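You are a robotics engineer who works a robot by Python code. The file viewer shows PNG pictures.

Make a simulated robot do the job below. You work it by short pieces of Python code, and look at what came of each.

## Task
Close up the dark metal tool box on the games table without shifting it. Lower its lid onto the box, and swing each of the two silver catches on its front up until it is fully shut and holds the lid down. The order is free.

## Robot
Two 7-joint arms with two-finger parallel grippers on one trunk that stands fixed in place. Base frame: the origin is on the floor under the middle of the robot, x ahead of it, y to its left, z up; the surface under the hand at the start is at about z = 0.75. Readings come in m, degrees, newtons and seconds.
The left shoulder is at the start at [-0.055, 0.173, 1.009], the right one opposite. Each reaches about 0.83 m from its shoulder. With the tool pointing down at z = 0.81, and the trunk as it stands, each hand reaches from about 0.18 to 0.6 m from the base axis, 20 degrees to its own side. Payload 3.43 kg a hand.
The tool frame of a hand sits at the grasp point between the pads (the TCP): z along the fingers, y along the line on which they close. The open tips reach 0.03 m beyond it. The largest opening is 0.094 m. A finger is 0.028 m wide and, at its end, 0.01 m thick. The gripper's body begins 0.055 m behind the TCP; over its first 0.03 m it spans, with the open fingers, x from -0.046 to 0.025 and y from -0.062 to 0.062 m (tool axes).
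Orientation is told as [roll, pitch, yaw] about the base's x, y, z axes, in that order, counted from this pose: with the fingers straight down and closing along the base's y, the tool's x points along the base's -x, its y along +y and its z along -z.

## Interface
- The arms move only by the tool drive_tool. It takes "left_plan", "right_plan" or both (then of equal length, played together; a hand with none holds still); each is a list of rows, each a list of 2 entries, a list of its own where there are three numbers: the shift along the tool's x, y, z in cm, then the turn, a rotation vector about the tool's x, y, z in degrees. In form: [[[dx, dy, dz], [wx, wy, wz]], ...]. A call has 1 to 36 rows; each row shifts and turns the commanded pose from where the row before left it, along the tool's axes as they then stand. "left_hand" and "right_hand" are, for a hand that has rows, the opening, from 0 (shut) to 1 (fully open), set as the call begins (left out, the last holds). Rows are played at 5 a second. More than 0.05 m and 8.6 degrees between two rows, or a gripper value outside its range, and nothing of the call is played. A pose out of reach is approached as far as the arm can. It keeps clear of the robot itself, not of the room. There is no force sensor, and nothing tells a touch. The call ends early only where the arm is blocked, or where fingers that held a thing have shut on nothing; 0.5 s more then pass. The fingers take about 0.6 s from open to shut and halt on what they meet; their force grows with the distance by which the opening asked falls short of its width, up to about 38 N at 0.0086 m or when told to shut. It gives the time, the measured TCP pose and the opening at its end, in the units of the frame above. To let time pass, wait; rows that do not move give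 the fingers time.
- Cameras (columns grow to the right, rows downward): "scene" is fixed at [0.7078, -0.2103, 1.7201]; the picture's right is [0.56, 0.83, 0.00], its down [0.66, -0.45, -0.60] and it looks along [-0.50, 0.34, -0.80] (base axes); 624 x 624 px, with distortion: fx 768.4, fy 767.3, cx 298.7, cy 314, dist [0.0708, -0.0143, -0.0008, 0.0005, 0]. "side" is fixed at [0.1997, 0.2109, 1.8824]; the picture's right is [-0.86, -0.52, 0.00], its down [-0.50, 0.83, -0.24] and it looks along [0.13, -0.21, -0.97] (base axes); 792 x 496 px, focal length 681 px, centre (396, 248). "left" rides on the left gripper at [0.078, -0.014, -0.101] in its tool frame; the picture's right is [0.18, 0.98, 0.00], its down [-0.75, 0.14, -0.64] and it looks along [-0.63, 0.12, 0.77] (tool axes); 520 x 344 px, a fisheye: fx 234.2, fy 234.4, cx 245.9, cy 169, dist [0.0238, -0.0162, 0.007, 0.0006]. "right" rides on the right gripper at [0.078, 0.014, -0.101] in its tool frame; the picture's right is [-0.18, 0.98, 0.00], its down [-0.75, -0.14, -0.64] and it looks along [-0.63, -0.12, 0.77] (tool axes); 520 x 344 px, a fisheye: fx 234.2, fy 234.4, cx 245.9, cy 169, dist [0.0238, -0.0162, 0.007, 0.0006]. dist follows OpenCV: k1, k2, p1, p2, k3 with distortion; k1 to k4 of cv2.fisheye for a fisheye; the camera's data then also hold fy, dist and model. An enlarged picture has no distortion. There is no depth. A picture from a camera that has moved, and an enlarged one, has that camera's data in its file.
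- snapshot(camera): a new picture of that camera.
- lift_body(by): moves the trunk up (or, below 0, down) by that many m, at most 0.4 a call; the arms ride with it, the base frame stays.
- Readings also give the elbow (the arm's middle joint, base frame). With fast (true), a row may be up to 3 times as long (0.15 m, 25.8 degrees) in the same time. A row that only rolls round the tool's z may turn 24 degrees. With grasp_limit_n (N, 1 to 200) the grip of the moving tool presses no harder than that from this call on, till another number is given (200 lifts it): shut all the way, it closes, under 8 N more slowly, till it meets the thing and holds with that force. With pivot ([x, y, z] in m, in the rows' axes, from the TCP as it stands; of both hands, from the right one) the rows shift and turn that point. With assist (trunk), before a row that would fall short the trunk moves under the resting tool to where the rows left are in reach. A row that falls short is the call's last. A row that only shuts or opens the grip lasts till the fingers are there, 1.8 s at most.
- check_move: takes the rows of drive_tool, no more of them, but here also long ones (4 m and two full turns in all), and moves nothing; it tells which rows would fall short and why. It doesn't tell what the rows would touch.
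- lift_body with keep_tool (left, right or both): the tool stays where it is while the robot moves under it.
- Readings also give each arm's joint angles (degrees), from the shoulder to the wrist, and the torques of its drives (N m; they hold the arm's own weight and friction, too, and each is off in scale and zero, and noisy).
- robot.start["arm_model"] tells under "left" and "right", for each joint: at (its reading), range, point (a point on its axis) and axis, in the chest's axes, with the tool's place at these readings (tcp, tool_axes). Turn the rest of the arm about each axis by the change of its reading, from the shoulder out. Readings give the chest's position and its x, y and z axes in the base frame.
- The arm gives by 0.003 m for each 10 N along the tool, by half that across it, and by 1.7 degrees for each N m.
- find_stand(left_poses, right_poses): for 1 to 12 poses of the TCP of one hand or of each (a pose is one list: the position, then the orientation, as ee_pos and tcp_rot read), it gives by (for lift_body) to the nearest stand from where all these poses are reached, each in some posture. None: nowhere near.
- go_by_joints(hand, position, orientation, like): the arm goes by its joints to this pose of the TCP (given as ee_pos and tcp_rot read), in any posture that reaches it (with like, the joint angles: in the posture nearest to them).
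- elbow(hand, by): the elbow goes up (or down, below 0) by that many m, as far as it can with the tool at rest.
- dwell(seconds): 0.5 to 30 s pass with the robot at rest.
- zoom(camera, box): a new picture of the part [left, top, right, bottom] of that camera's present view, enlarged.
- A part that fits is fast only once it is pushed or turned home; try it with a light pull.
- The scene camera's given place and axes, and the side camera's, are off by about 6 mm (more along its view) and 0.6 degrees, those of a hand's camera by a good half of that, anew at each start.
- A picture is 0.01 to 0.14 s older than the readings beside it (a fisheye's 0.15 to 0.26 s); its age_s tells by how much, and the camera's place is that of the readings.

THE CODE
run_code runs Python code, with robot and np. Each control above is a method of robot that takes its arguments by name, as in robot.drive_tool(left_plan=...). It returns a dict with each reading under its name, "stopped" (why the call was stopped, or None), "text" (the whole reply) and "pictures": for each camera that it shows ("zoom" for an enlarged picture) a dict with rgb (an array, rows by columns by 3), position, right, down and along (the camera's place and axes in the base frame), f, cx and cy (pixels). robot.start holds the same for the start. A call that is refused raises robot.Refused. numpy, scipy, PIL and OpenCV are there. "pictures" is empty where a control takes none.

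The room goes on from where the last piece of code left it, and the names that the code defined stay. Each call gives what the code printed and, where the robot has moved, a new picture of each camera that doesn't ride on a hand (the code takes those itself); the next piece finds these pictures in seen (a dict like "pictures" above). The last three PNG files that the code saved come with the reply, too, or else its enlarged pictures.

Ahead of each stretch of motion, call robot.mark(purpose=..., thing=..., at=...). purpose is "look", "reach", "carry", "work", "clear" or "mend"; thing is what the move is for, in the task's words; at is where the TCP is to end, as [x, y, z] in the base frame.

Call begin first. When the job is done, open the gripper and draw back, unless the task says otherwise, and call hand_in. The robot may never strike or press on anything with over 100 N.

Request:
begin()

```text
The code runs in /workdir/runs/start0.
clock: 0.0
left_ee_pos: [0.4157, 0.2704, 1.1937]
left_tcp_rot: [0.0, 0.0, 0.0]
left_gripper_width: 0.0937
left_joint angles: [-15.0, 29.1, -18.1, 28.6, -12.2, 114.6, -7.6]
left_joint torques: [-3.09, -14.76, -0.07, -4.58, -0.05, -0.05, -0.05]
left_elbow: [0.1587, 0.2306, 1.2464]
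right_ee_pos: [0.2862, -0.0847, 1.1944]
right_tcp_rot: [0.0, 0.0, 0.0]
right_gripper_width: 0.0942
right_joint angles: [-40.9, 6.7, -1.8, 78.5, -20.7, 100.6, 35.0]
right_joint torques: [-3.56, -6.11, 2.01, -5.27, 0.02, 0.02, 0.15]
right_elbow: [0.0449, -0.2391, 1.3111]
trunk travel left (down, up): [-0.286, 0.05]
chest position: [-0.0849, 0.0001, 1.0129]
chest axes: [[0.9904, 0.0, -0.1381], [0.0, 1.0, 0.0], [0.1381, 0.0, 0.9904]]
at 0 s; pictures: scene, side
```

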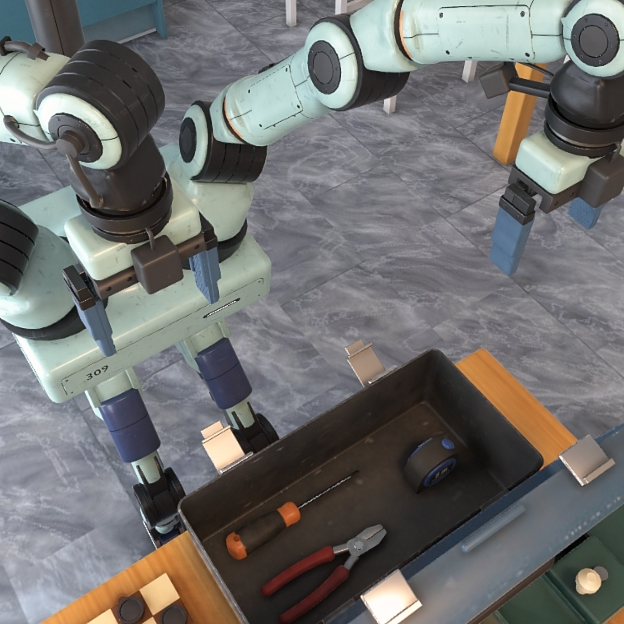

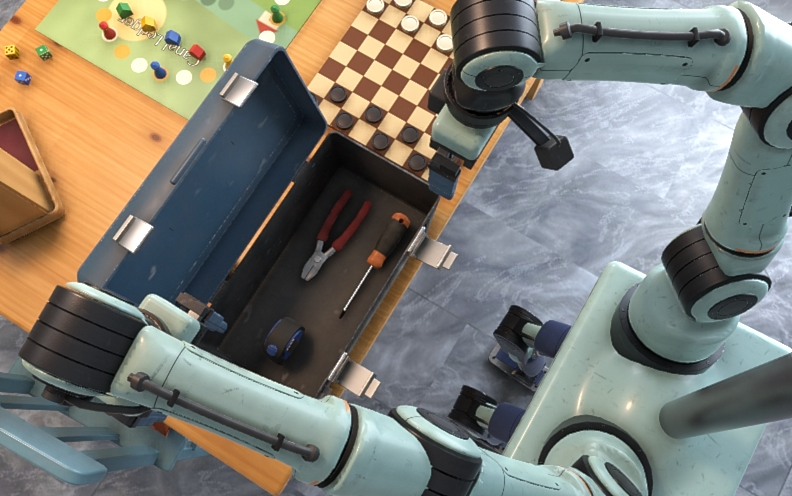

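```python
import cv2, json
from PIL import Image
print(robot.start.keys())
print(robot.start['arm_model'])
for k,p in robot.start['pictures'].items():
    print(k,{a:b for a,b in p.items() if a!='rgb'})
P0={}
for c in ['left','right']:
    r=robot.snapshot(camera=c); p=r['pictures'][c]; P0[c]=p
    print(c,{a:b for a,b in p.items() if a!='rgb'})
    Image.fromarray(p['rgb']).resize((1040,688),Image.LANCZOS).save(c+'.png')
```

```text
dict_keys(['stopped', 'text', 'clock', 'left_ee_pos', 'left_tcp_rot', 'left_gripper_width', 'left_joint angles', 'left_joint torques', 'left_elbow', 'right_ee_pos', 'right_tcp_rot', 'right_gripper_width', 'right_joint angles', 'right_joint torques', 'right_elbow', 'trunk travel left (down, up)', 'chest position', 'chest axes', 'pictures', 'arm_model'])
{'left': {'at': [-15.04, 29.13, -18.1, 28.6, -12.2, 114.58, -7.61], 'range': [[-129.0, 129.0], [-84.0, 118.0], [-147.0, 147.0], [2.0, 147.0], [-164.0, 164.0], [-115.0, 115.0], [-172.0, 172.0]], 'point': [[0.03, 0.1192, -0.1485], [0.03, 0.1734, 0.0], [0.0755, 0.1909, 0.0836], [0.2129, 0.2289, 0.2621], [0.2729, 0.246, 0.3423], [0.442, 0.2704, 0.4508], [0.4516, 0.2704, 0.3815]], 'axis': [[0.0, 0.3429, 0.9394], [0.2595, 0.9072, -0.3312], [-0.4702, -0.1809, -0.8638], [-0.0154, 0.9803, -0.1969], [-0.8353, -0.1208, -0.5364], [-0.1312, 0.9912, -0.019], [-0.1382, 0.0007, 0.9904]], 'slides': [False, False, False, False, False, False, False], 'tcp': [0.4703, 0.2703, 0.2478], 'tool_axes': [[-0.9904, -0.0002, -0.1382], [-0.0001, 1.0, -0.0007], [0.1382, -0.0007, -0.9904]]}, 'right': {'at': [-40.95, 6.74, -1.77, 78.49, -20.68, 100.65, 34.96], 'range': [[-129.0, 129.0], [-84.0, 118.0], [-147.0, 147.0], [2.0, 147.0], [-164.0, 164.0], [-115.0, 115.0], [-172.0, 172.0]], 'point': [[0.03, -0.1192, -0.1485], [0.03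, -0.1734, 0.0], [0.0386, -0.1994, 0.0928], [0.0859, -0.2376, 0.313], [0.157, -0.1978, 0.3736], [0.3133, -0.0838, 0.4332], [0.323, -0.0838, 0.3639]], 'axis': [[0.0, 0.3429, -0.9394], [-0.6554, 0.7095, 0.259], [0.0886, -0.2683, 0.9593], [-0.6319, 0.7293, 0.2624], [0.7722, 0.5631, 0.2943], [-0.5675, 0.8195, -0.0791], [0.1382, 0.0001, -0.9904]], 'slides': [False, False, False, False, False, False, False], 'tcp': [0.3416, -0.0838, 0.2302], 'tool_axes': [[-0.9904, 0.0, -0.1382], [0.0, 1.0, 0.0001], [0.1382, 0.0001, -0.9904]]}}
scene {'position': array([ 0.7078, -0.2103,  1.7201]), 'right': array([0.5612, 0.8277, 0.    ]), 'down': array([ 0.6611, -0.4483, -0.6016]), 'along': array([-0.498 ,  0.3376, -0.7988]), 'f': 768.4, 'cx': 298.7, 'cy': 314.0, 'fy': 767.3, 'dist': array([ 0.0708, -0.0143, -0.0008,  0.0005,  0.    ]), 'model': 'radial', 'age_s': 0.093}
right {'position': array([ 0.2086, -0.0701,  1.2953]), 'right': array([1.843e-01, 9.829e-01, 1.000e-04]), 'down': array([ 0.7545, -0.1415,  0.6409]), 'along': array([ 0.63  , -0.118 , -0.7676]), 'f': 234.2, 'cx': 245.9, 'cy': 169.0, 'fy': 234.4, 'dist': array([ 0.0238, -0.0162,  0.007 ,  0.0006]), 'model': 'fisheye', 'age_s': 0.196}
left {'position': array([0.3371, 0.2556, 1.2936]), 'right': array([-1.842e-01,  9.829e-01, -1.000e-04]), 'down': array([0.7522, 0.141 , 0.6437]), 'along': array([ 0.6327,  0.1185, -0.7653]), 'f': 234.2, 'cx': 245.9, 'cy': 169.0, 'fy': 234.4, 'dist': array([ 0.0238, -0.0162,  0.007 ,  0.0006]), 'model': 'fisheye', 'age_s': 0.205}
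side {'position': array([0.1997, 0.2109, 1.8824]), 'right': array([-0.8563, -0.5165,  0.    ]), 'down': array([-0.5008,  0.8304, -0.2443]), 'along': array([ 0.1262, -0.2092, -0.9697]), 'f': 681.4, 'cx': 396.0, 'cy': 248.0, 'age_s': 0.061}
left {'position': array([0.3371, 0.2556, 1.2936]), 'right': array([-1.842e-01,  9.829e-01, -1.000e-04]), 'down': array([0.7522, 0.141 , 0.6437]), 'along': array([ 0.6327,  0.1185, -0.7653]), 'f': 234.2, 'cx': 245.9, 'cy': 169.0, 'fy': 234.4, 'dist': array([ 0.0238, -0.0162,  0.007 ,  0.0006]), 'model': 'fisheye', 'age_s': 0.205}
right {'position': array([ 0.2086, -0.0701,  1.2953]), 'right': array([1.843e-01, 9.829e-01, 1.000e-04]), 'down': array([ 0.7545, -0.1415,  0.6409]), 'along': array([ 0.63  , -0.118 , -0.7676]), 'f': 234.2, 'cx': 245.9, 'cy': 169.0, 'fy': 234.4, 'dist': array([ 0.0238, -0.0162,  0.007 ,  0.0006]), 'model': 'fisheye', 'age_s': 0.196}
at 0 s; pictures: left.png, right.png
```

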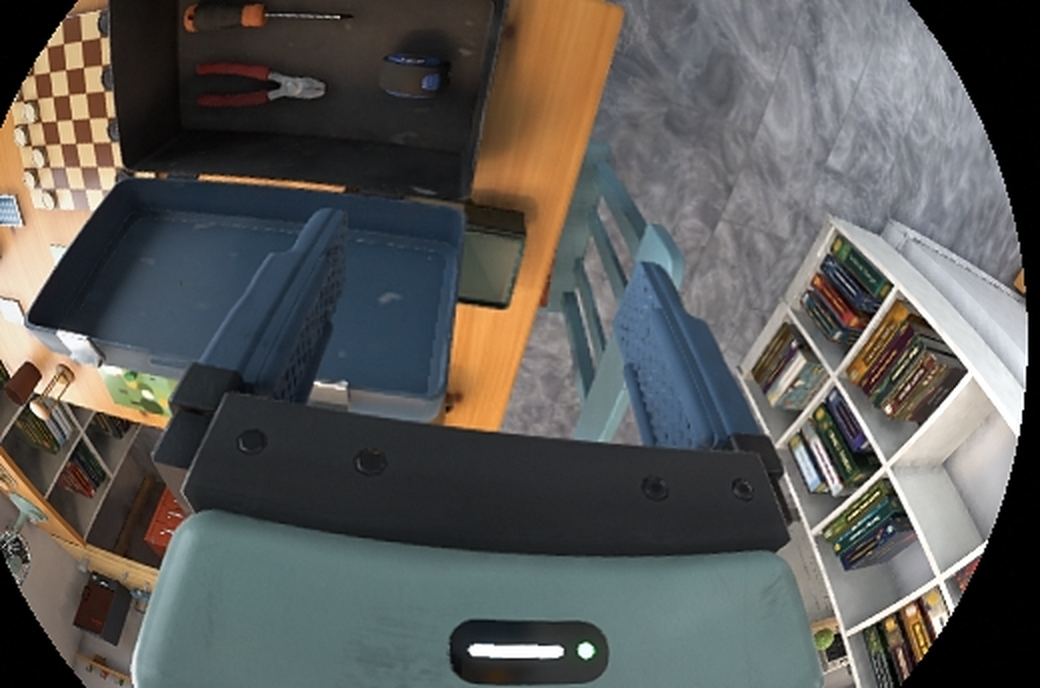

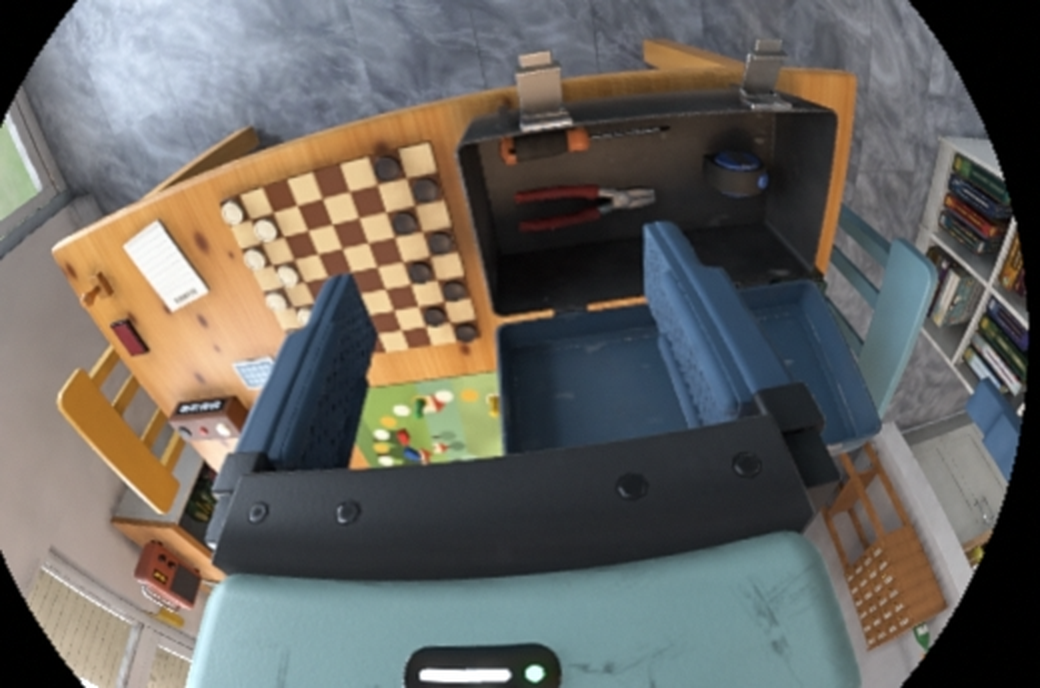

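```python
Z={}
def zm(name,cam,box):
    r=robot.zoom(camera=cam,box=box); p=r['pictures']['zoom']; Z[name]=p
    Image.fromarray(p['rgb']).save(name+'.png')
    print(name,p['rgb'].shape,{a:b for a,b in p.items() if a!='rgb'})
zm('sc_cr','scene',[170,400,280,510])
zm('sc_cl','scene',[320,315,430,425])
zm('si_cr','side',[385,205,475,295])
```

```text
sc_cr (624, 624, 3) {'position': array([ 0.7078, -0.2103,  1.7201]), 'right': array([0.5612, 0.8277, 0.    ]), 'down': array([ 0.6611, -0.4483, -0.6016]), 'along': array([-0.498 ,  0.3376, -0.7988]), 'f': 4369.7, 'cx': 729.9, 'cy': -488.4, 'age_s': 0.093}
sc_cl (624, 624, 3) {'position': array([ 0.7078, -0.2103,  1.7201]), 'right': array([0.5612, 0.8277, 0.    ]), 'down': array([ 0.6611, -0.4483, -0.6016]), 'along': array([-0.498 ,  0.3376, -0.7988]), 'f': 4356.6, 'cx': -119.8, 'cy': -5.7, 'age_s': 0.093}
si_cr (496, 792, 3) {'position': array([0.1997, 0.2109, 1.8824]), 'right': array([-0.8563, -0.5165,  0.    ]), 'down': array([-0.5008,  0.8304, -0.2443]), 'along': array([ 0.1262, -0.2092, -0.9697]), 'f': 3755.1, 'cx': 208.6, 'cy': 237.0, 'age_s': 0.061}
at 0 s; pictures: sc_cr.png, sc_cl.png, si_cr.png
```

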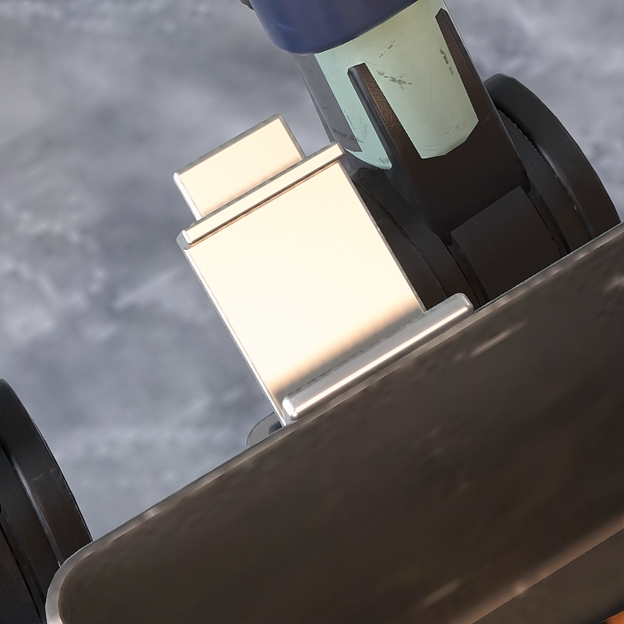

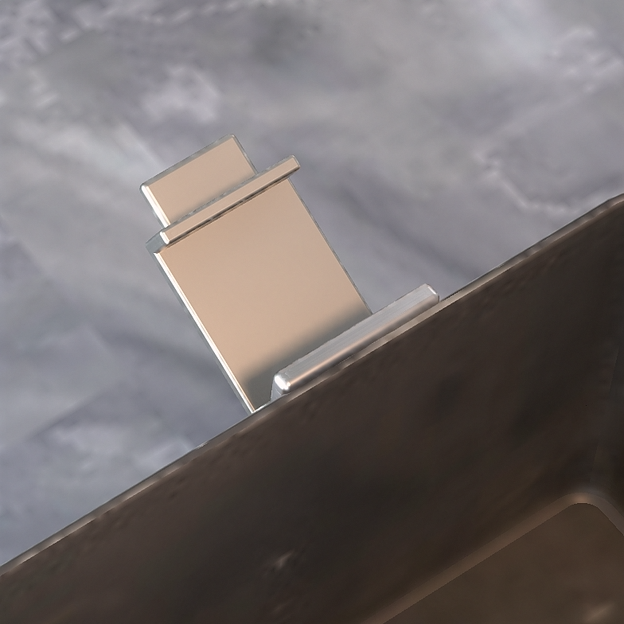

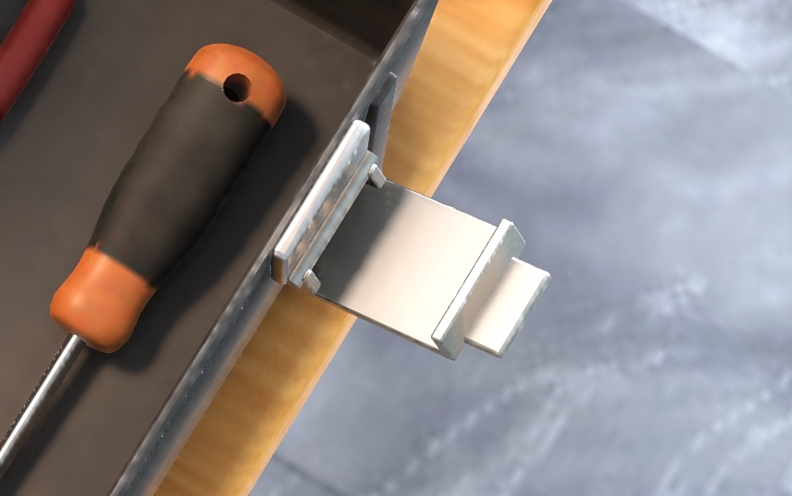

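```python
zm('si_cl','side',[310,330,400,420])
zm('si_lid','side',[60,30,340,330])
zm('sc_lid','scene',[340,340,624,624])
```

```text
si_cl (496, 792, 3) {'position': array([0.1997, 0.2109, 1.8824]), 'right': array([-0.8563, -0.5165,  0.    ]), 'down': array([-0.5008,  0.8304, -0.2443]), 'along': array([ 0.1262, -0.2092, -0.9697]), 'f': 3755.1, 'cx': 622.0, 'cy': -451.9, 'age_s': 0.061}
si_lid (496, 792, 3) {'position': array([0.1997, 0.2109, 1.8824]), 'right': array([-0.8563, -0.5165,  0.    ]), 'down': array([-0.5008,  0.8304, -0.2443]), 'along': array([ 0.1262, -0.2092, -0.9697]), 'f': 1126.5, 'cx': 654.7, 'cy': 360.4, 'age_s': 0.061}
sc_lid (624, 624, 3) {'position': array([ 0.7078, -0.2103,  1.7201]), 'right': array([0.5612, 0.8277, 0.    ]), 'down': array([ 0.6611, -0.4483, -0.6016]), 'along': array([-0.498 ,  0.3376, -0.7988]), 'f': 1703.0, 'cx': -89.4, 'cy': -57.2, 'age_s': 0.093}
at 0 s; pictures: si_cl.png, si_lid.png, sc_lid.png
```

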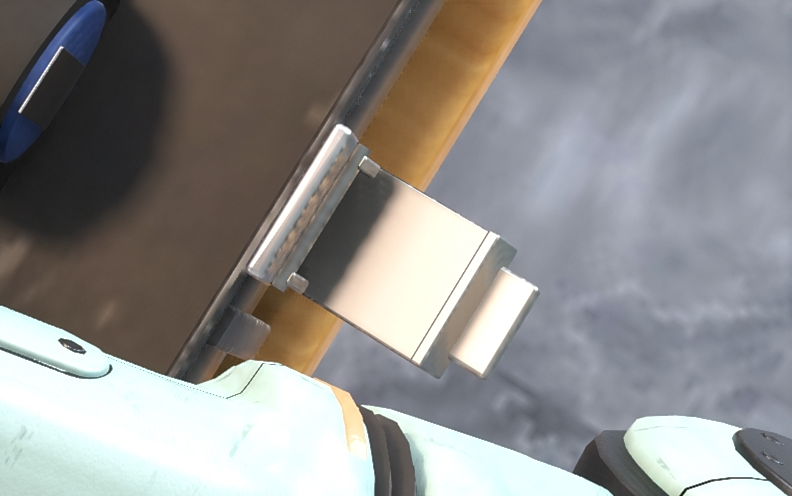

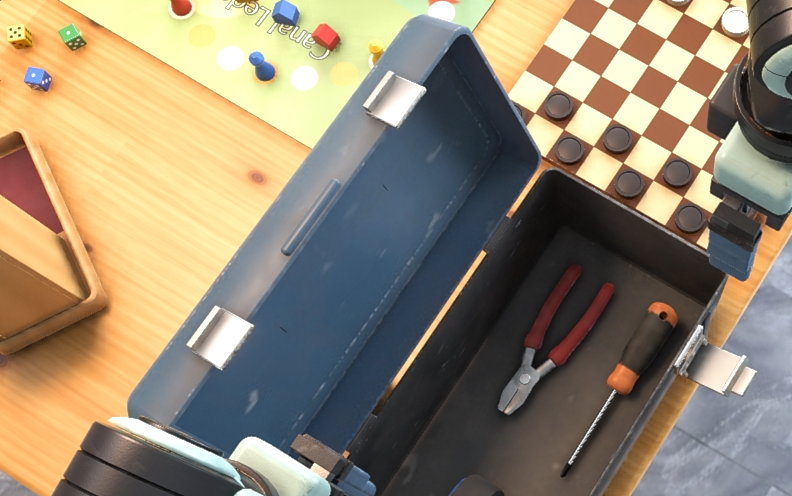

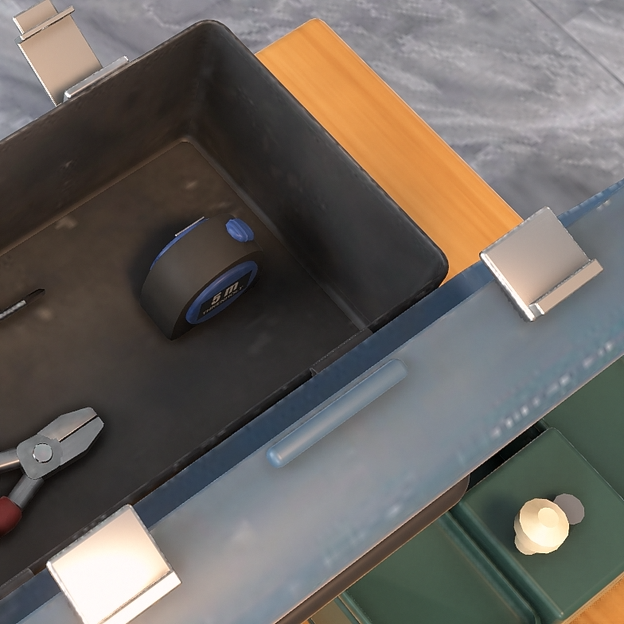

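```python
zm('si_kr','side',[195,45,285,135])
zm('si_kl','side',[85,190,175,280])
zm('sc_kl','scene',[520,410,624,514])
```

```text
si_kr (496, 792, 3) {'position': array([0.1997, 0.2109, 1.8824]), 'right': array([-0.8563, -0.5165,  0.    ]), 'down': array([-0.5008,  0.8304, -0.2443]), 'along': array([ 0.1262, -0.2092, -0.9697]), 'f': 3755.1, 'cx': 1255.7, 'cy': 1118.8, 'age_s': 0.061}
si_kl (496, 792, 3) {'position': array([0.1997, 0.2109, 1.8824]), 'right': array([-0.8563, -0.5165,  0.    ]), 'down': array([-0.5008,  0.8304, -0.2443]), 'along': array([ 0.1262, -0.2092, -0.9697]), 'f': 3755.1, 'cx': 1862.0, 'cy': 319.6, 'age_s': 0.061}
sc_kl (624, 624, 3) {'position': array([ 0.7078, -0.2103,  1.7201]), 'right': array([0.5612, 0.8277, 0.    ]), 'down': array([ 0.6611, -0.4483, -0.6016]), 'along': array([-0.498 ,  0.3376, -0.7988]), 'f': 4636.9, 'cx': -1317.7, 'cy': -573.6, 'age_s': 0.093}
at 0 s; pictures: si_kr.png, si_kl.png, sc_kl.png
```

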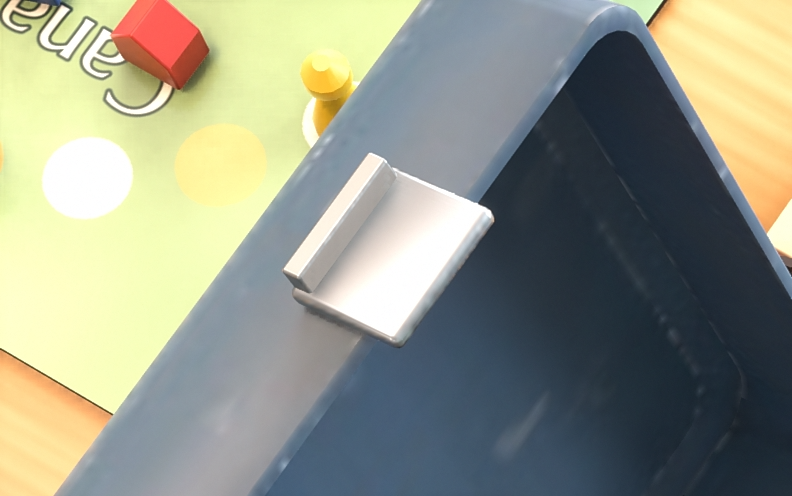

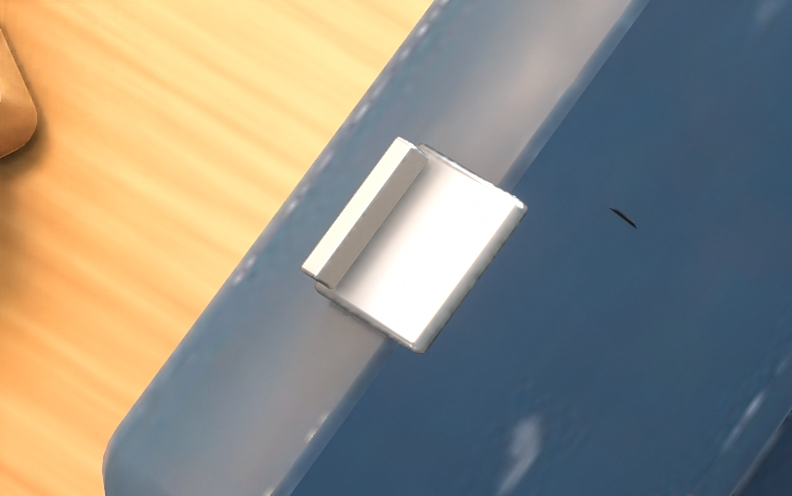

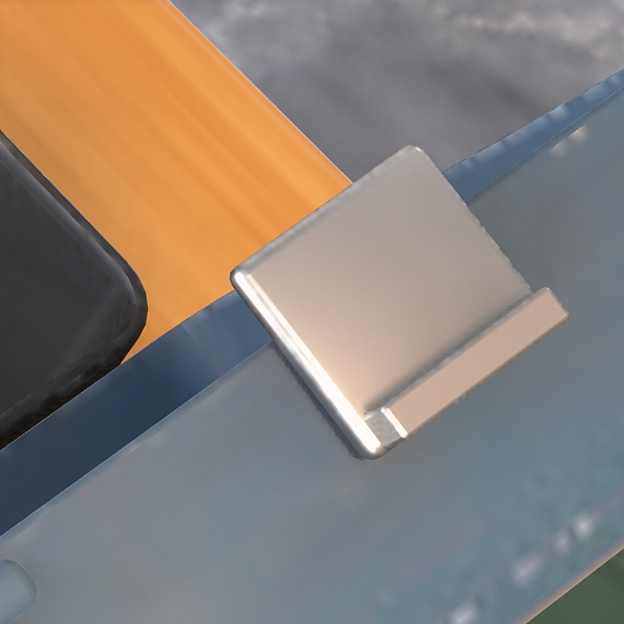

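```python
zm('sc_kr','scene',[340,520,444,624])
zm('r_cr','right',[225,15,325,81])
zm('r_cl','right',[340,10,440,76])
```

```text
sc_kr (624, 624, 3) {'position': array([ 0.7078, -0.2103,  1.7201]), 'right': array([0.5612, 0.8277, 0.    ]), 'down': array([ 0.6611, -0.4483, -0.6016]), 'along': array([-0.498 ,  0.3376, -0.7988]), 'f': 4636.9, 'cx': -246.4, 'cy': -1233.7, 'age_s': 0.093}
r_cr (520, 520, 3) {'position': array([ 0.2086, -0.0701,  1.2953]), 'right': array([1.843e-01, 9.829e-01, 1.000e-04]), 'down': array([ 0.7545, -0.1415,  0.6409]), 'along': array([ 0.63  , -0.118 , -0.7676]), 'f': 1010.1, 'cx': 104.8, 'cy': 862.5, 'age_s': 0.196}
r_cl (520, 520, 3) {'position': array([ 0.2086, -0.0701,  1.2953]), 'right': array([1.843e-01, 9.829e-01, 1.000e-04]), 'down': array([ 0.7545, -0.1415,  0.6409]), 'along': array([ 0.63  , -0.118 , -0.7676]), 'f': 570.5, 'cx': -255.5, 'cy': 703.0, 'age_s': 0.196}
at 0 s; pictures: sc_kr.png, r_cr.png, r_cl.png
```

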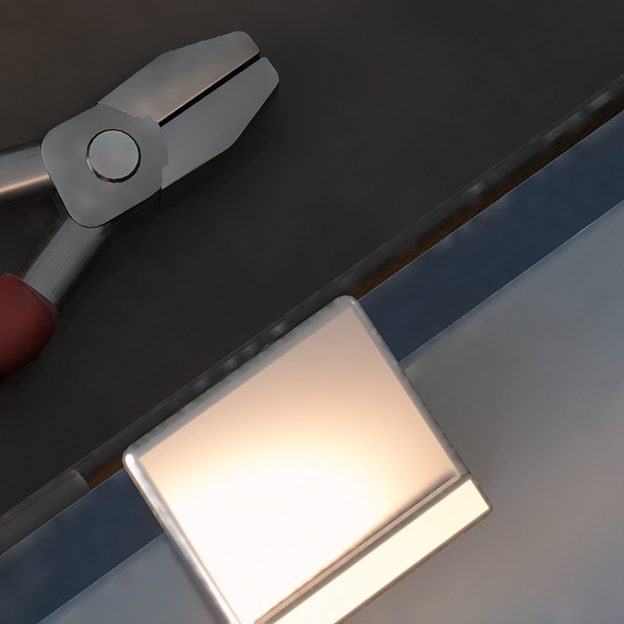

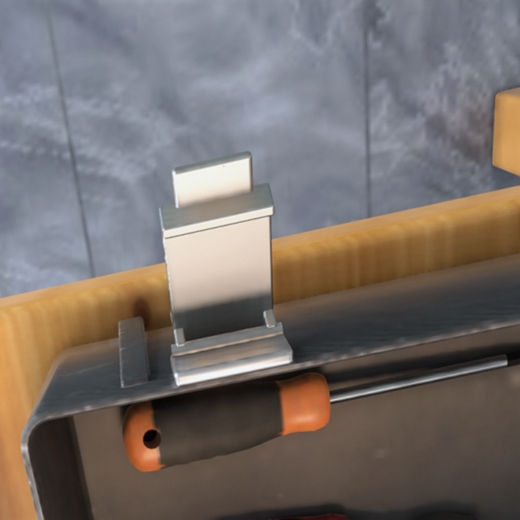

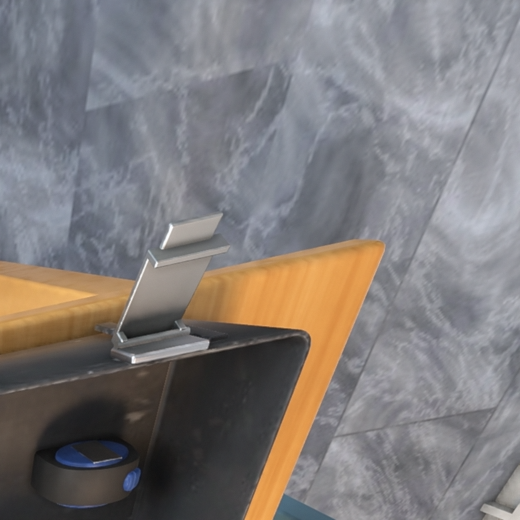

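```python
from scipy.spatial.transform import Rotation as Rot
from scipy.optimize import least_squares
np.set_printoptions(precision=4,suppress=True,linewidth=150)
def camR(p): 
    M=np.array([p['right'],p['down'],p['along']]).T
    u,s,vt=np.linalg.svd(M); return u@vt
def norm_xy(p,uv):
    K=np.array([[p['f'],0,p['cx']],[0,p.get('fy',p['f']),p['cy']],[0,0,1]])
    a=np.array(uv,float).reshape(-1,1,2)
    if p.get('model')=='fisheye': return cv2.fisheye.undistortPoints(a,K,np.array(p['dist'])).reshape(-1,2)[0]
    if p.get('model')=='radial': return cv2.undistortPoints(a,K,np.array(p['dist'])).reshape(-1,2)[0]
    return np.array([(uv[0]-p['cx'])/p['f'],(uv[1]-p['cy'])/p['f']])
Z['L0']=P0['left'];Z['R0']=P0['right'];Z['sc0']=robot.start['pictures']['scene'];Z['si0']=robot.start['pictures']['side']
obs={
'cr_tab-':[('sc_cr',175,174),('si_cr',549,274),('r_cr',173,170)],
'cr_tab+':[('sc_cr',279,115),('si_cr',500,355),('r_cr',250,153)],
'cr_hook-':[('sc_cr',186,237),('si_cr',506,221),('r_cr',164,233)],
'cr_hook+':[('sc_cr',340,147),('si_cr',436,343),('r_cr',272,210)],
'cr_base-':[('sc_cr',288,405),('si_cr',361,123),('r_cr',176,381)],
'cr_base+':[('sc_cr',466,299),('si_cr',279,255),('r_cr',292,358)],
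'cl_tab-':[('sc_cl',141,186),('si_cl',538,289),('r_cl',170,225)],
'cl_tab+':[('sc_cl',233,136),('si_cl',483,377),('r_cl',222,213)],
'cl_hook-':[('sc_cl',163,237),('si_cl',493,233),('r_cl',156,263)],
'cl_hook+':[('sc_cl',296,160),('si_cl',416,361),('r_cl',230,248)],
'cl_base-':[('sc_cl',280,380),('si_cl',343,127),('r_cl',131,360)],
'cl_base+':[('sc_cl',432,290),('si_cl',254,272),('r_cl',209,345)],
'kl_free-':[('sc_kl',234,272),('si_kl',526,207)],
'kl_free+':[('sc_kl',416,147),('si_kl',420,351)],
'kl_ridge+':[('sc_kl',569,316),('si_kl',302,268)],
'kl_ridge-':[('sc_kl',405,437),('si_kl',399,137)],
'kr_free-':[('sc_kr',125,455),('si_kr',493,215)],
'kr_free+':[('sc_kr',350,296),('si_kr',400,345)],
'kr_ridge+':[('sc_kr',492,509),('si_kr',283,270)],
'tablecorner':[('sc_lid',317,18),('r_cl',384,241)],
'plier_pivot':[('sc_kr',113,154),('si_lid',525,379)],
}
def cam_of(n): return {'sc':'scene','si':'side','r_':'right','R0':'right','l_':'left','L0':'left'}[n[:2]]
CAMS=['scene','side','right','left']
corr={c:np.zeros(6) for c in CAMS}
def pose(n,corr=corr):
    p=Z[n]; c=corr[cam_of(n)]; R=camR(p)
    return p['position']+R@c[:3], R@Rot.from_rotvec(c[3:]).as_matrix()
def ray(n,u,v):
    o,R=pose(n,corr); d=R@np.r_[norm_xy(Z[n],(u,v)),1]; return o,d/np.linalg.norm(d)
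def tri(ob):
    A=np.zeros((3,3));b=np.zeros(3);rs=[ray(*o) for o in ob]
    for o,d in rs:
        M=np.eye(3)-np.outer(d,d);A+=M;b+=M@o
    X=np.linalg.solve(A,b)
    return X,np.array([np.linalg.norm(np.cross(X-o,d)) for o,d in rs])
def onz(n,u,v,z):
    o,d=ray(n,u,v); return o+d*(z-o[2])/d[2]
for k,o in obs.items(): print(k,*tri(o))
zm('l_a','left',[0,70,260,240])
zm('l_b','left',[40,0,270,130])
zm('r_a','right',[220,30,450,240])
```

```text
cr_tab- [ 0.2505 -0.0517  0.8537] [0.0017 0.0046 0.0043]
cr_tab+ [ 0.2505 -0.0243  0.8532] [0.0012 0.0045 0.0042]
cr_hook- [ 0.2683 -0.0579  0.8589] [0.0012 0.0047 0.0045]
cr_hook+ [ 0.2679 -0.0179  0.8578] [0.0009 0.0051 0.0051]
cr_base- [ 0.3176 -0.0606  0.8649] [0.0012 0.0053 0.0049]
cr_base+ [ 0.3178 -0.0155  0.8645] [0.0008 0.0052 0.0047]
cl_tab- [0.2506 0.1765 0.8545] [0.0013 0.0039 0.0038]
cl_tab+ [0.2509 0.204  0.8547] [0.0018 0.0037 0.0036]
cl_hook- [0.2679 0.1702 0.8594] [0.0016 0.0034 0.0034]
cl_hook+ [0.2682 0.2096 0.8612] [0.0022 0.0038 0.0037]
cl_base- [0.3175 0.1666 0.8635] [0.001  0.004  0.0038]
cl_base+ [0.3175 0.2117 0.8648] [0.0021 0.0042 0.004 ]
kl_free- [0.5734 0.1684 1.075 ] [0.0004 0.0004]
kl_free+ [0.574  0.2074 1.0751] [0.0003 0.0003]
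kl_ridge+ [0.6075 0.2054 1.0751] [0.0007 0.0007]
kl_ridge- [0.6073 0.1698 1.0752] [0.0005 0.0005]
kr_free- [ 0.5729 -0.0582  1.075 ] [0.0006 0.0006]
kr_free+ [ 0.573  -0.0192  1.075 ] [0.0007 0.0007]
kr_ridge+ [ 0.6069 -0.0212  1.0753] [0.0002 0.0002]
tablecorner [0.3072 0.4067 0.7346] [0.0015 0.0015]
plier_pivot [0.4525 0.0538 0.7498] [0.0015 0.0015]
l_a (520, 520, 3) {'position': array([0.3371, 0.2556, 1.2936]), 'right': array([-0.1842,  0.9829, -0.0001]), 'down': array([0.7522, 0.141 , 0.6437]), 'along': array([ 0.6327,  0.1185, -0.7653]), 'f': 268.8, 'cx': 502.7, 'cy': 292.3, 'age_s': 0.205}
l_b (520, 520, 3) {'position': array([0.3371, 0.2556, 1.2936]), 'right': array([-0.1842,  0.9829, -0.0001]), 'down': array([0.7522, 0.141 , 0.6437]), 'along': array([ 0.6327,  0.1185, -0.7653]), 'f': 305.4, 'cx': 481.9, 'cy': 483.2, 'age_s': 0.205}
r_a (520, 520, 3) {'position': array([ 0.2086, -0.0701,  1.2953]), 'right': array([0.1843, 0.9829, 0.0001]), 'down': array([ 0.7545, -0.1415,  0.6409]), 'along': array([ 0.63  , -0.118 , -0.7676]), 'f': 341.1, 'cx': 42.5, 'cy': 350.0, 'age_s': 0.196}
at 0 s; pictures: l_a.png, l_b.png, r_a.png
```

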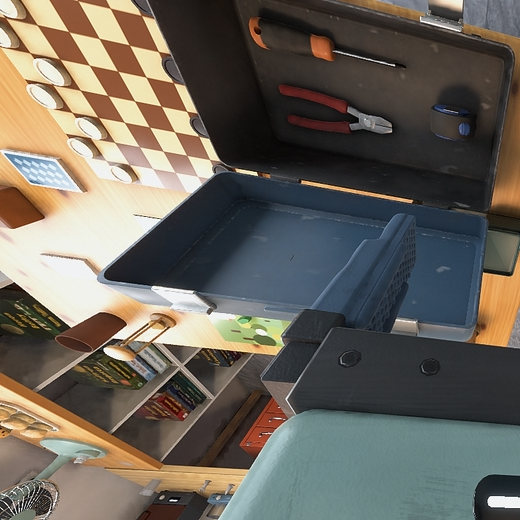

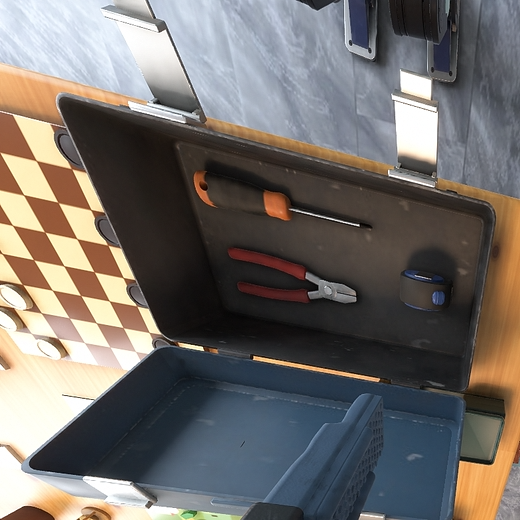

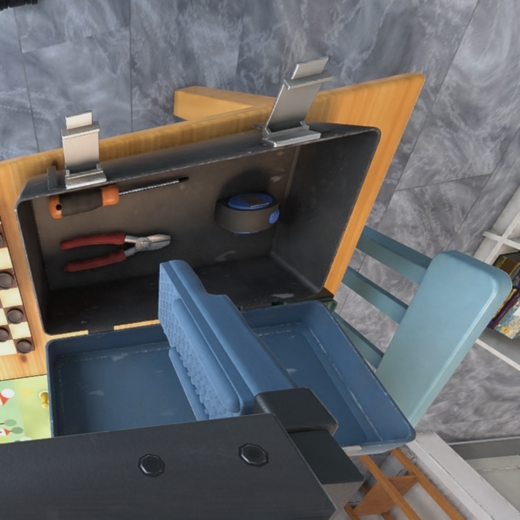

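```python
zm('l_c','left',[5,140,75,200])
zm('l_d','left',[50,70,190,115])
zm('l_e','left',[170,0,260,20])
```

```text
l_c (520, 520, 3) {'position': array([0.3371, 0.2556, 1.2936]), 'right': array([-0.1842,  0.9829, -0.0001]), 'down': array([0.7522, 0.141 , 0.6437]), 'along': array([ 0.6327,  0.1185, -0.7653]), 'f': 707.2, 'cx': 1144.3, 'cy': 255.0, 'age_s': 0.205}
l_d (520, 520, 3) {'position': array([0.3371, 0.2556, 1.2936]), 'right': array([-0.1842,  0.9829, -0.0001]), 'down': array([0.7522, 0.141 , 0.6437]), 'along': array([ 0.6327,  0.1185, -0.7653]), 'f': 554.9, 'cx': 657.1, 'cy': 491.9, 'age_s': 0.205}
l_e (520, 520, 3) {'position': array([0.3371, 0.2556, 1.2936]), 'right': array([-0.1842,  0.9829, -0.0001]), 'down': array([0.7522, 0.141 , 0.6437]), 'along': array([ 0.6327,  0.1185, -0.7653]), 'f': 1082.6, 'cx': 441.0, 'cy': 1147.0, 'age_s': 0.205}
at 0 s; pictures: l_c.png, l_d.png, l_e.png
```

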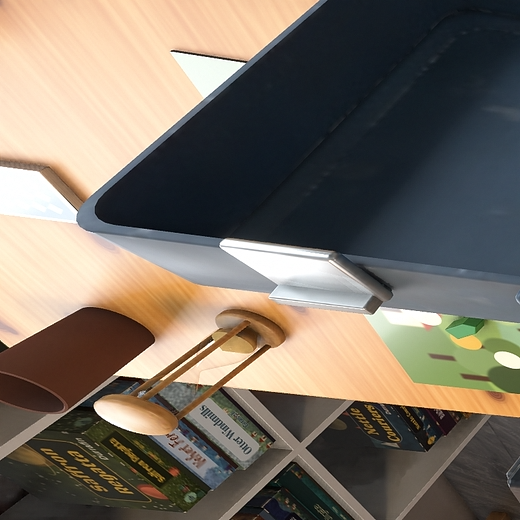

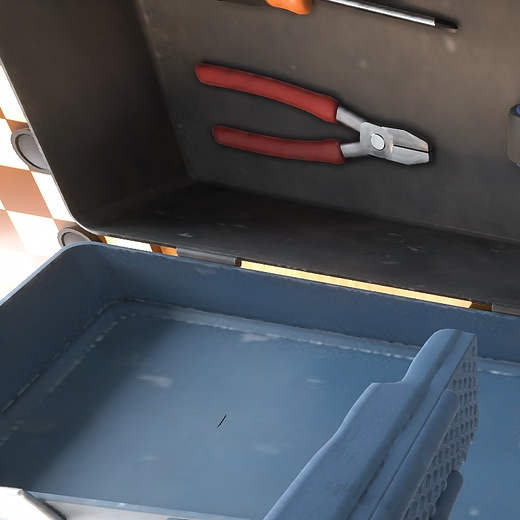

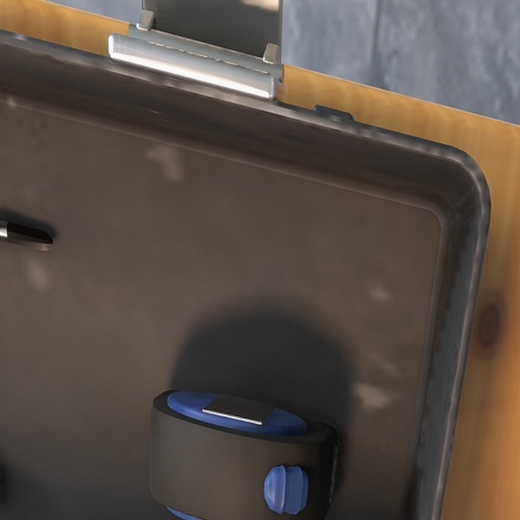

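```python
zm('sc_rf','scene',[60,225,240,375])
zm('sc_lf','scene',[475,160,615,290])
zm('si_h','side',[200,110,360,310])
```

```text
sc_rf (624, 624, 3) {'position': array([ 0.7078, -0.2103,  1.7201]), 'right': array([0.5612, 0.8277, 0.    ]), 'down': array([ 0.6611, -0.4483, -0.6016]), 'along': array([-0.498 ,  0.3376, -0.7988]), 'f': 2685.3, 'cx': 828.8, 'cy': 360.7, 'age_s': 0.093}
sc_lf (624, 624, 3) {'position': array([ 0.7078, -0.2103,  1.7201]), 'right': array([0.5612, 0.8277, 0.    ]), 'down': array([ 0.6611, -0.4483, -0.6016]), 'along': array([-0.498 ,  0.3376, -0.7988]), 'f': 3487.4, 'cx': -794.4, 'cy': 713.0, 'age_s': 0.093}
si_h (496, 792, 3) {'position': array([0.1997, 0.2109, 1.8824]), 'right': array([-0.8563, -0.5165,  0.    ]), 'down': array([-0.5008,  0.8304, -0.2443]), 'along': array([ 0.1262, -0.2092, -0.9697]), 'f': 1689.8, 'cx': 683.7, 'cy': 342.2, 'age_s': 0.061}
at 0 s; pictures: sc_rf.png, sc_lf.png, si_h.png
```

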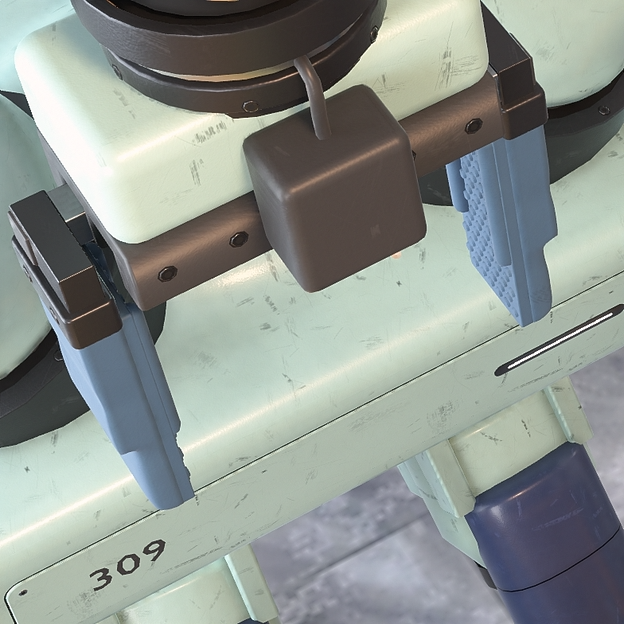

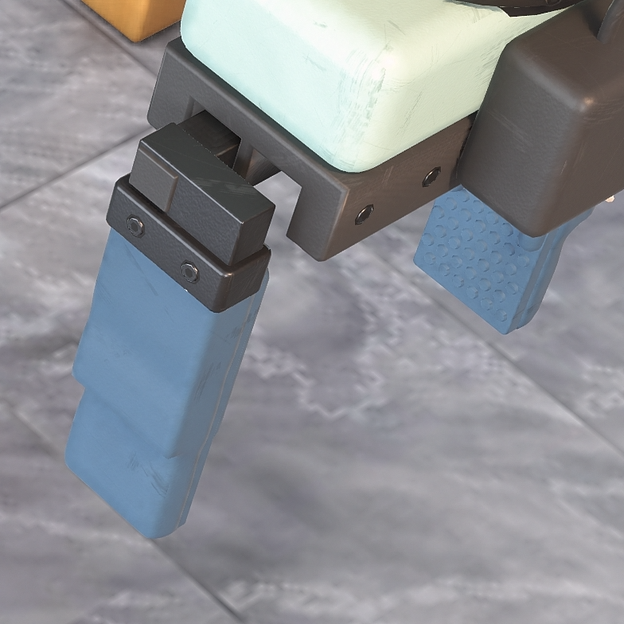

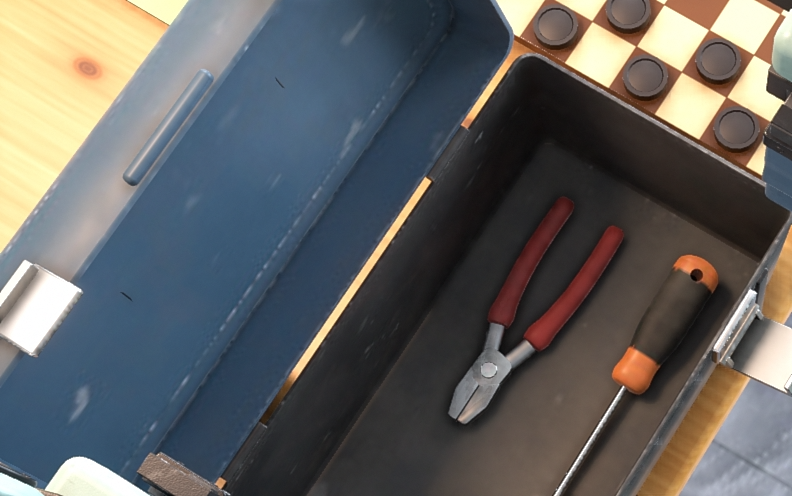

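```python
obs['plier_pivot']=[('sc_kr',113,154),('si_h',489,370),('l_d',377,142)]
obs['cl_base-'].append(('l_e',113,46)); obs['cl_base+'].append(('l_e',273,90))
obs['kr_free-'].append(('l_c',221,243)); obs['kr_free+'].append(('l_c',332,256)); obs['kr_ridge+'].append(('l_c',373,313))
obs['kr_ridge-']=[('si_kr',370,153),('l_c',279,303)]
obs['cl_tab-'].append(('l_b',401,70));obs['cl_tab+'].append(('l_b',431,78))
obs['hingeR+']=[('si_h',430,180),('l_d',240,262),('sc_kr',84,480)]
obs['hingeR-']=[('si_h',466,128),('l_d',178,252)]
obs['hingeL-']=[('si_h',263,423),('l_d',492,307)]
obs['scratch']=[('si_h',280,83),('l_d',222,421)]
obs['sdtip']=[('si_lid',564,476),('sc_lid',44,290),('l_e',53,241),('r_a',188,178)]
obs['lip-']=[('si_h',206,74),('sc_lid',274,459)]
obs['lip+']=[('si_h',130,181),('sc_lid',402,368)]
s=robot.start; Lp=np.array(s['left_ee_pos']);Rp=np.array(s['right_ee_pos'])
known=[('sc_lf',414,262,Lp+[-.013,.047,-.03]),('sc_lf',505,335,Lp+[.013,.047,-.03]),('sc_lf',185,524,Lp+[.013,-.047,-.03]),
('sc_rf',521,326,Rp+[.013,.047,-.03]),('sc_rf',193,498,Rp+[.013,-.047,-.03]),
('r_a',161,263,Rp+[-.013,.047,-.03]),('l_d',476,335,Lp+[-.013,-.047,-.03])]
def proj(n,X,corr_=None):
    o,R=pose(n,corr_ or corr); q=(np.array(X)-o)@R; p=Z[n]
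    if p.get('model') in('fisheye','radial'):
        K=np.array([[p['f'],0,p['cx']],[0,p.get('fy',p['f']),p['cy']],[0,0,1]])
        f=cv2.fisheye.projectPoints if p['model']=='fisheye' else cv2.projectPoints
        return f(q.reshape(-1,1,3),np.zeros(3),np.zeros(3),K,np.array(p['dist']))[0].reshape(-1,2).squeeze()
    return np.stack([p['f']*q[...,0]/q[...,2]+p['cx'],p['f']*q[...,1]/q[...,2]+p['cy']],-1)
names=list(obs)
def res(x):
    c={k:x[6*i:6*i+6] for i,k in enumerate(CAMS)}; X=x[24:].reshape(-1,3); r=[]
    for k,P in zip(names,X):
        for n,u,v in obs[k]:
            d=np.linalg.norm(P-Z[n]['position']); r+=list((proj(n,P,c)-[u,v])/2.0)
    for n,u,v,P in known:
        d=np.linalg.norm(P-Z[n]['position']); r+=list((proj(n,P,c)-[u,v])/Z[n]['f']*d/0.0012)
    for k in CAMS:
        f=1 if k in('scene','side') else .6
        r+=list(c[k][:3]/(f*np.array([.0035,.0035,.006])))+list(c[k][3:]/(f*np.radians(.4)))
    return np.array(r)
x0=np.r_[np.zeros(24),np.concatenate([tri(obs[k])[0] for k in names])]
sol=least_squares(res,x0,loss='soft_l1',x_scale=0.005)
for i,k in enumerate(CAMS): corr[k]=sol.x[6*i:6*i+6]; print(k,corr[k][:3],np.degrees(corr[k][3:]))
PT={}
for k in names: PT[k],e=tri(obs[k]); print(k,PT[k],e)
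for n,u,v,P in known: print(n,proj(n,P)-[u,v])
```

```text
scene [ 0.0008 -0.0025 -0.0047] [ 0.1494 -0.3881  0.2085]
side [ 0.0009 -0.0018  0.006 ] [ 0.3135  0.0255 -0.1998]
right [-0.0023 -0.0046  0.0013] [ 0.1609 -0.0576  0.1111]
left [ 0.0007 -0.0001 -0.0004] [-0.0516  0.0053 -0.0403]
cr_tab- [ 0.2487 -0.0556  0.8654] [0.0003 0.0003 0.0001]
cr_tab+ [ 0.2488 -0.0288  0.8651] [0.0002 0.0002 0.0002]
cr_hook- [ 0.2661 -0.0617  0.8696] [0.0002 0.0001 0.0002]
cr_hook+ [ 0.2657 -0.0224  0.8687] [0.0002 0.0007 0.0008]
cr_base- [ 0.3147 -0.0643  0.8731] [0.0001 0.0001 0.0001]
cr_base+ [ 0.3148 -0.0199  0.8731] [0.0001 0.0002 0.0001]
cl_tab- [0.2489 0.1687 0.8648] [0.0003 0.0001 0.0004 0.0002]
cl_tab+ [0.2491 0.1953 0.8657] [0.0006 0.0004 0.0002 0.0008]
cl_hook- [0.2658 0.1626 0.8693] [0.0002 0.0005 0.0004]
cl_hook+ [0.2661 0.2016 0.8706] [0.0003 0.0002 0.0005]
cl_base- [0.3145 0.1598 0.8714] [0.0007 0.0004 0.0008 0.0003]
cl_base+ [0.3147 0.2042 0.8725] [0.0001 0.0002 0.0002 0.0002]
kl_free- [0.5705 0.163  1.0827] [0. 0.]
kl_free+ [0.571  0.2015 1.0828] [0.0002 0.0002]
kl_ridge+ [0.6042 0.1997 1.0824] [0.0001 0.0001]
kl_ridge- [0.6041 0.1645 1.0825] [0.0001 0.0001]
kr_free- [ 0.5708 -0.0613  1.0829] [0.0002 0.0002 0.0003]
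kr_free+ [ 0.5706 -0.0227  1.0829] [0.0003 0.0003 0.0001]
kr_ridge+ [ 0.6042 -0.0246  1.0819] [0.0001 0.0004 0.0003]
tablecorner [0.3019 0.4003 0.739 ] [0. 0.]
plier_pivot [0.4506 0.0469 0.7669] [0.0006 0.0005 0.0007]
kr_ridge- [ 0.6046 -0.0599  1.0819] [0. 0.]
hingeR+ [ 0.525  -0.0214  0.8724] [0.0002 0.0002 0.0002]
hingeR- [ 0.5245 -0.0619  0.8745] [0.0003 0.0003]
hingeL- [0.5254 0.1613 0.8724] [0.0003 0.0003]
scratch [ 0.6031 -0.0053  0.9633] [0.0001 0.0001]
sdtip [0.3656 0.1108 0.7565] [0.0017 0.0015 0.0003 0.0003]
lip- [0.5875 0.0366 1.0776] [0.0004 0.0004]
lip+ [0.5876 0.1038 1.0764] [0.0002 0.0002]
sc_lf [0.8626 2.5511]
sc_lf [-2.9975 -0.1195]
sc_lf [ 2.0574 -3.8975]
sc_rf [-3.6961  2.3782]
sc_rf [ 2.2895 -3.8108]
r_a [-2.9196 -0.343 ]
l_d [2.0358 0.0033]
at 0 s; pictures: none, as the robot has not moved
```

```python
def line_y(ob):
    A=np.zeros((2,2));b=np.zeros(2);rs=[]
    for o_ in ob:
        o,d=ray(*o_);o=o[[0,2]];d=d[[0,2]];d/=np.linalg.norm(d);M=np.eye(2)-np.outer(d,d);A+=M;b+=M@o;rs.append((o,d))
    X=np.linalg.solve(A,b); return X,np.array([(X-o)[0]*d[1]-(X-o)[1]*d[0] for o,d in rs])
print('lid rim outer',line_y([('si_kr',470,197),('si_kr',248,492),('sc_kl',272,343),('sc_kl',5,532),('sc_kr',405,366),('l_c',215,247),('l_c',515,283)]))
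print('lid top edge',line_y([('si_kr',300,165),('si_kr',57,493),('sc_kl',622,548),('sc_lid',275,622),('l_c',265,292)]))
print('box front',line_y([('sc_cr',92,542),('sc_cr',620,223),('sc_cl',5,565),('l_e',400,133),('l_e',20,35),('r_cr',400,343),('r_cr',100,402)]))
print('lugs',tri([('si_cr',376,176),('r_cr',179,336)]),tri([('si_cr',312,282),('r_cr',270,318)]))
print('lugs',tri([('si_cl',369,166),('r_cl',120,336),('l_e',146,18)]),tri([('si_cl',297,283),('r_cl',181,326),('l_e',272,52)]))
print('hook bottom',tri([('si_cr',525,242),('r_cr',160,209),('sc_cr',177,240)]),tri([('si_cr',454,359),('r_cr',268,184)]))
print('hook bottom',tri([('si_cl',517,252),('r_cl',148,250),('sc_cl',146,244)]))
print('corners',onz('sc_lid',330,135,.873),onz('si_h',650,112,.873),onz('sc_cr',47,610,.873),onz('l_e',487,260,.873))
print('rib',tri([('si_cr',391,73),('r_cr',122,386)]))
print('table edge',line_y([('si_cr',550,2),('si_cr',250,492),('r_cr',5,297),('r_cr',515,187),('l_e',515,125),('sc_lid',260,52)]))
for k in ['left','right']:
    print(robot.start[k+'_joint angles'])
zm('si_c2','side',[405,222,463,272])
zm('r_c2','right',[250,22,295,70])
zm('si_top','side',[20,170,200,330])
```

```text
lid rim outer (array([0.581 , 1.0765]), array([-0.0003,  0.001 , -0.0001, -0.0006,  0.0004,  0.0001, -0.0006]))
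lid top edge (array([0.6308, 1.0554]), array([-0.0002, -0.0002,  0.0002, -0.    ,  0.0003]))
box front (array([0.3173, 0.871 ]), array([ 0.    , -0.0001,  0.0005, -0.0003, -0.0005,  0.0005, -0.    ]))
lugs (array([ 0.3059, -0.0604,  0.8449]), array([0.0003, 0.0003])) (array([ 0.3057, -0.0241,  0.8462]), array([0., 0.]))
lugs (array([0.3058, 0.1635, 0.8442]), array([0.0007, 0.0002, 0.0005])) (array([0.3061, 0.2001, 0.8468]), array([0.0004, 0.0005, 0.0004]))
hook bottom (array([ 0.2597, -0.0619,  0.8587]), array([0.0004, 0.0004, 0.0002])) (array([ 0.2594, -0.0226,  0.8598]), array([0.0001, 0.0001]))
hook bottom (array([0.2592, 0.1629, 0.8578]), array([0.0003, 0.0005, 0.0002]))
corners [0.4227 0.2679 0.873 ] [ 0.4307 -0.1323  0.873 ] [ 0.3261 -0.1287  0.873 ] [0.3398 0.2707 0.873 ]
rib (array([ 0.3168, -0.0857,  0.857 ]), array([0., 0.]))
table edge (array([0.2989, 0.7318]), array([ 0.0007,  0.0004, -0.001 , -0.0008,  0.0014, -0.0008]))
[-15.0, 29.1, -18.1, 28.6, -12.2, 114.6, -7.6]
[-40.9, 6.7, -1.8, 78.5, -20.7, 100.6, 35.0]
si_c2 (496, 792, 3) {'position': array([0.1997, 0.2109, 1.8824]), 'right': array([-0.8563, -0.5165,  0.    ]), 'down': array([-0.5008,  0.8304, -0.2443]), 'along': array([ 0.1262, -0.2092, -0.9697]), 'f': 6759.2, 'cx': 19.0, 'cy': 257.9, 'age_s': 0.061}
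r_c2 (520, 520, 3) {'position': array([ 0.2086, -0.0701,  1.2953]), 'right': array([0.1843, 0.9829, 0.0001]), 'down': array([ 0.7545, -0.1415,  0.6409]), 'along': array([ 0.63  , -0.118 , -0.7676]), 'f': 1838.5, 'cx': 18.5, 'cy': 1342.5, 'age_s': 0.196}
si_top (496, 792, 3) {'position': array([0.1997, 0.2109, 1.8824]), 'right': array([-0.8563, -0.5165,  0.    ]), 'down': array([-0.5008,  0.8304, -0.2443]), 'along': array([ 0.1262, -0.2092, -0.9697]), 'f': 2112.3, 'cx': 1227.6, 'cy': 241.8, 'age_s': 0.061}
at 0 s; pictures: si_c2.png, r_c2.png, si_top.png
```

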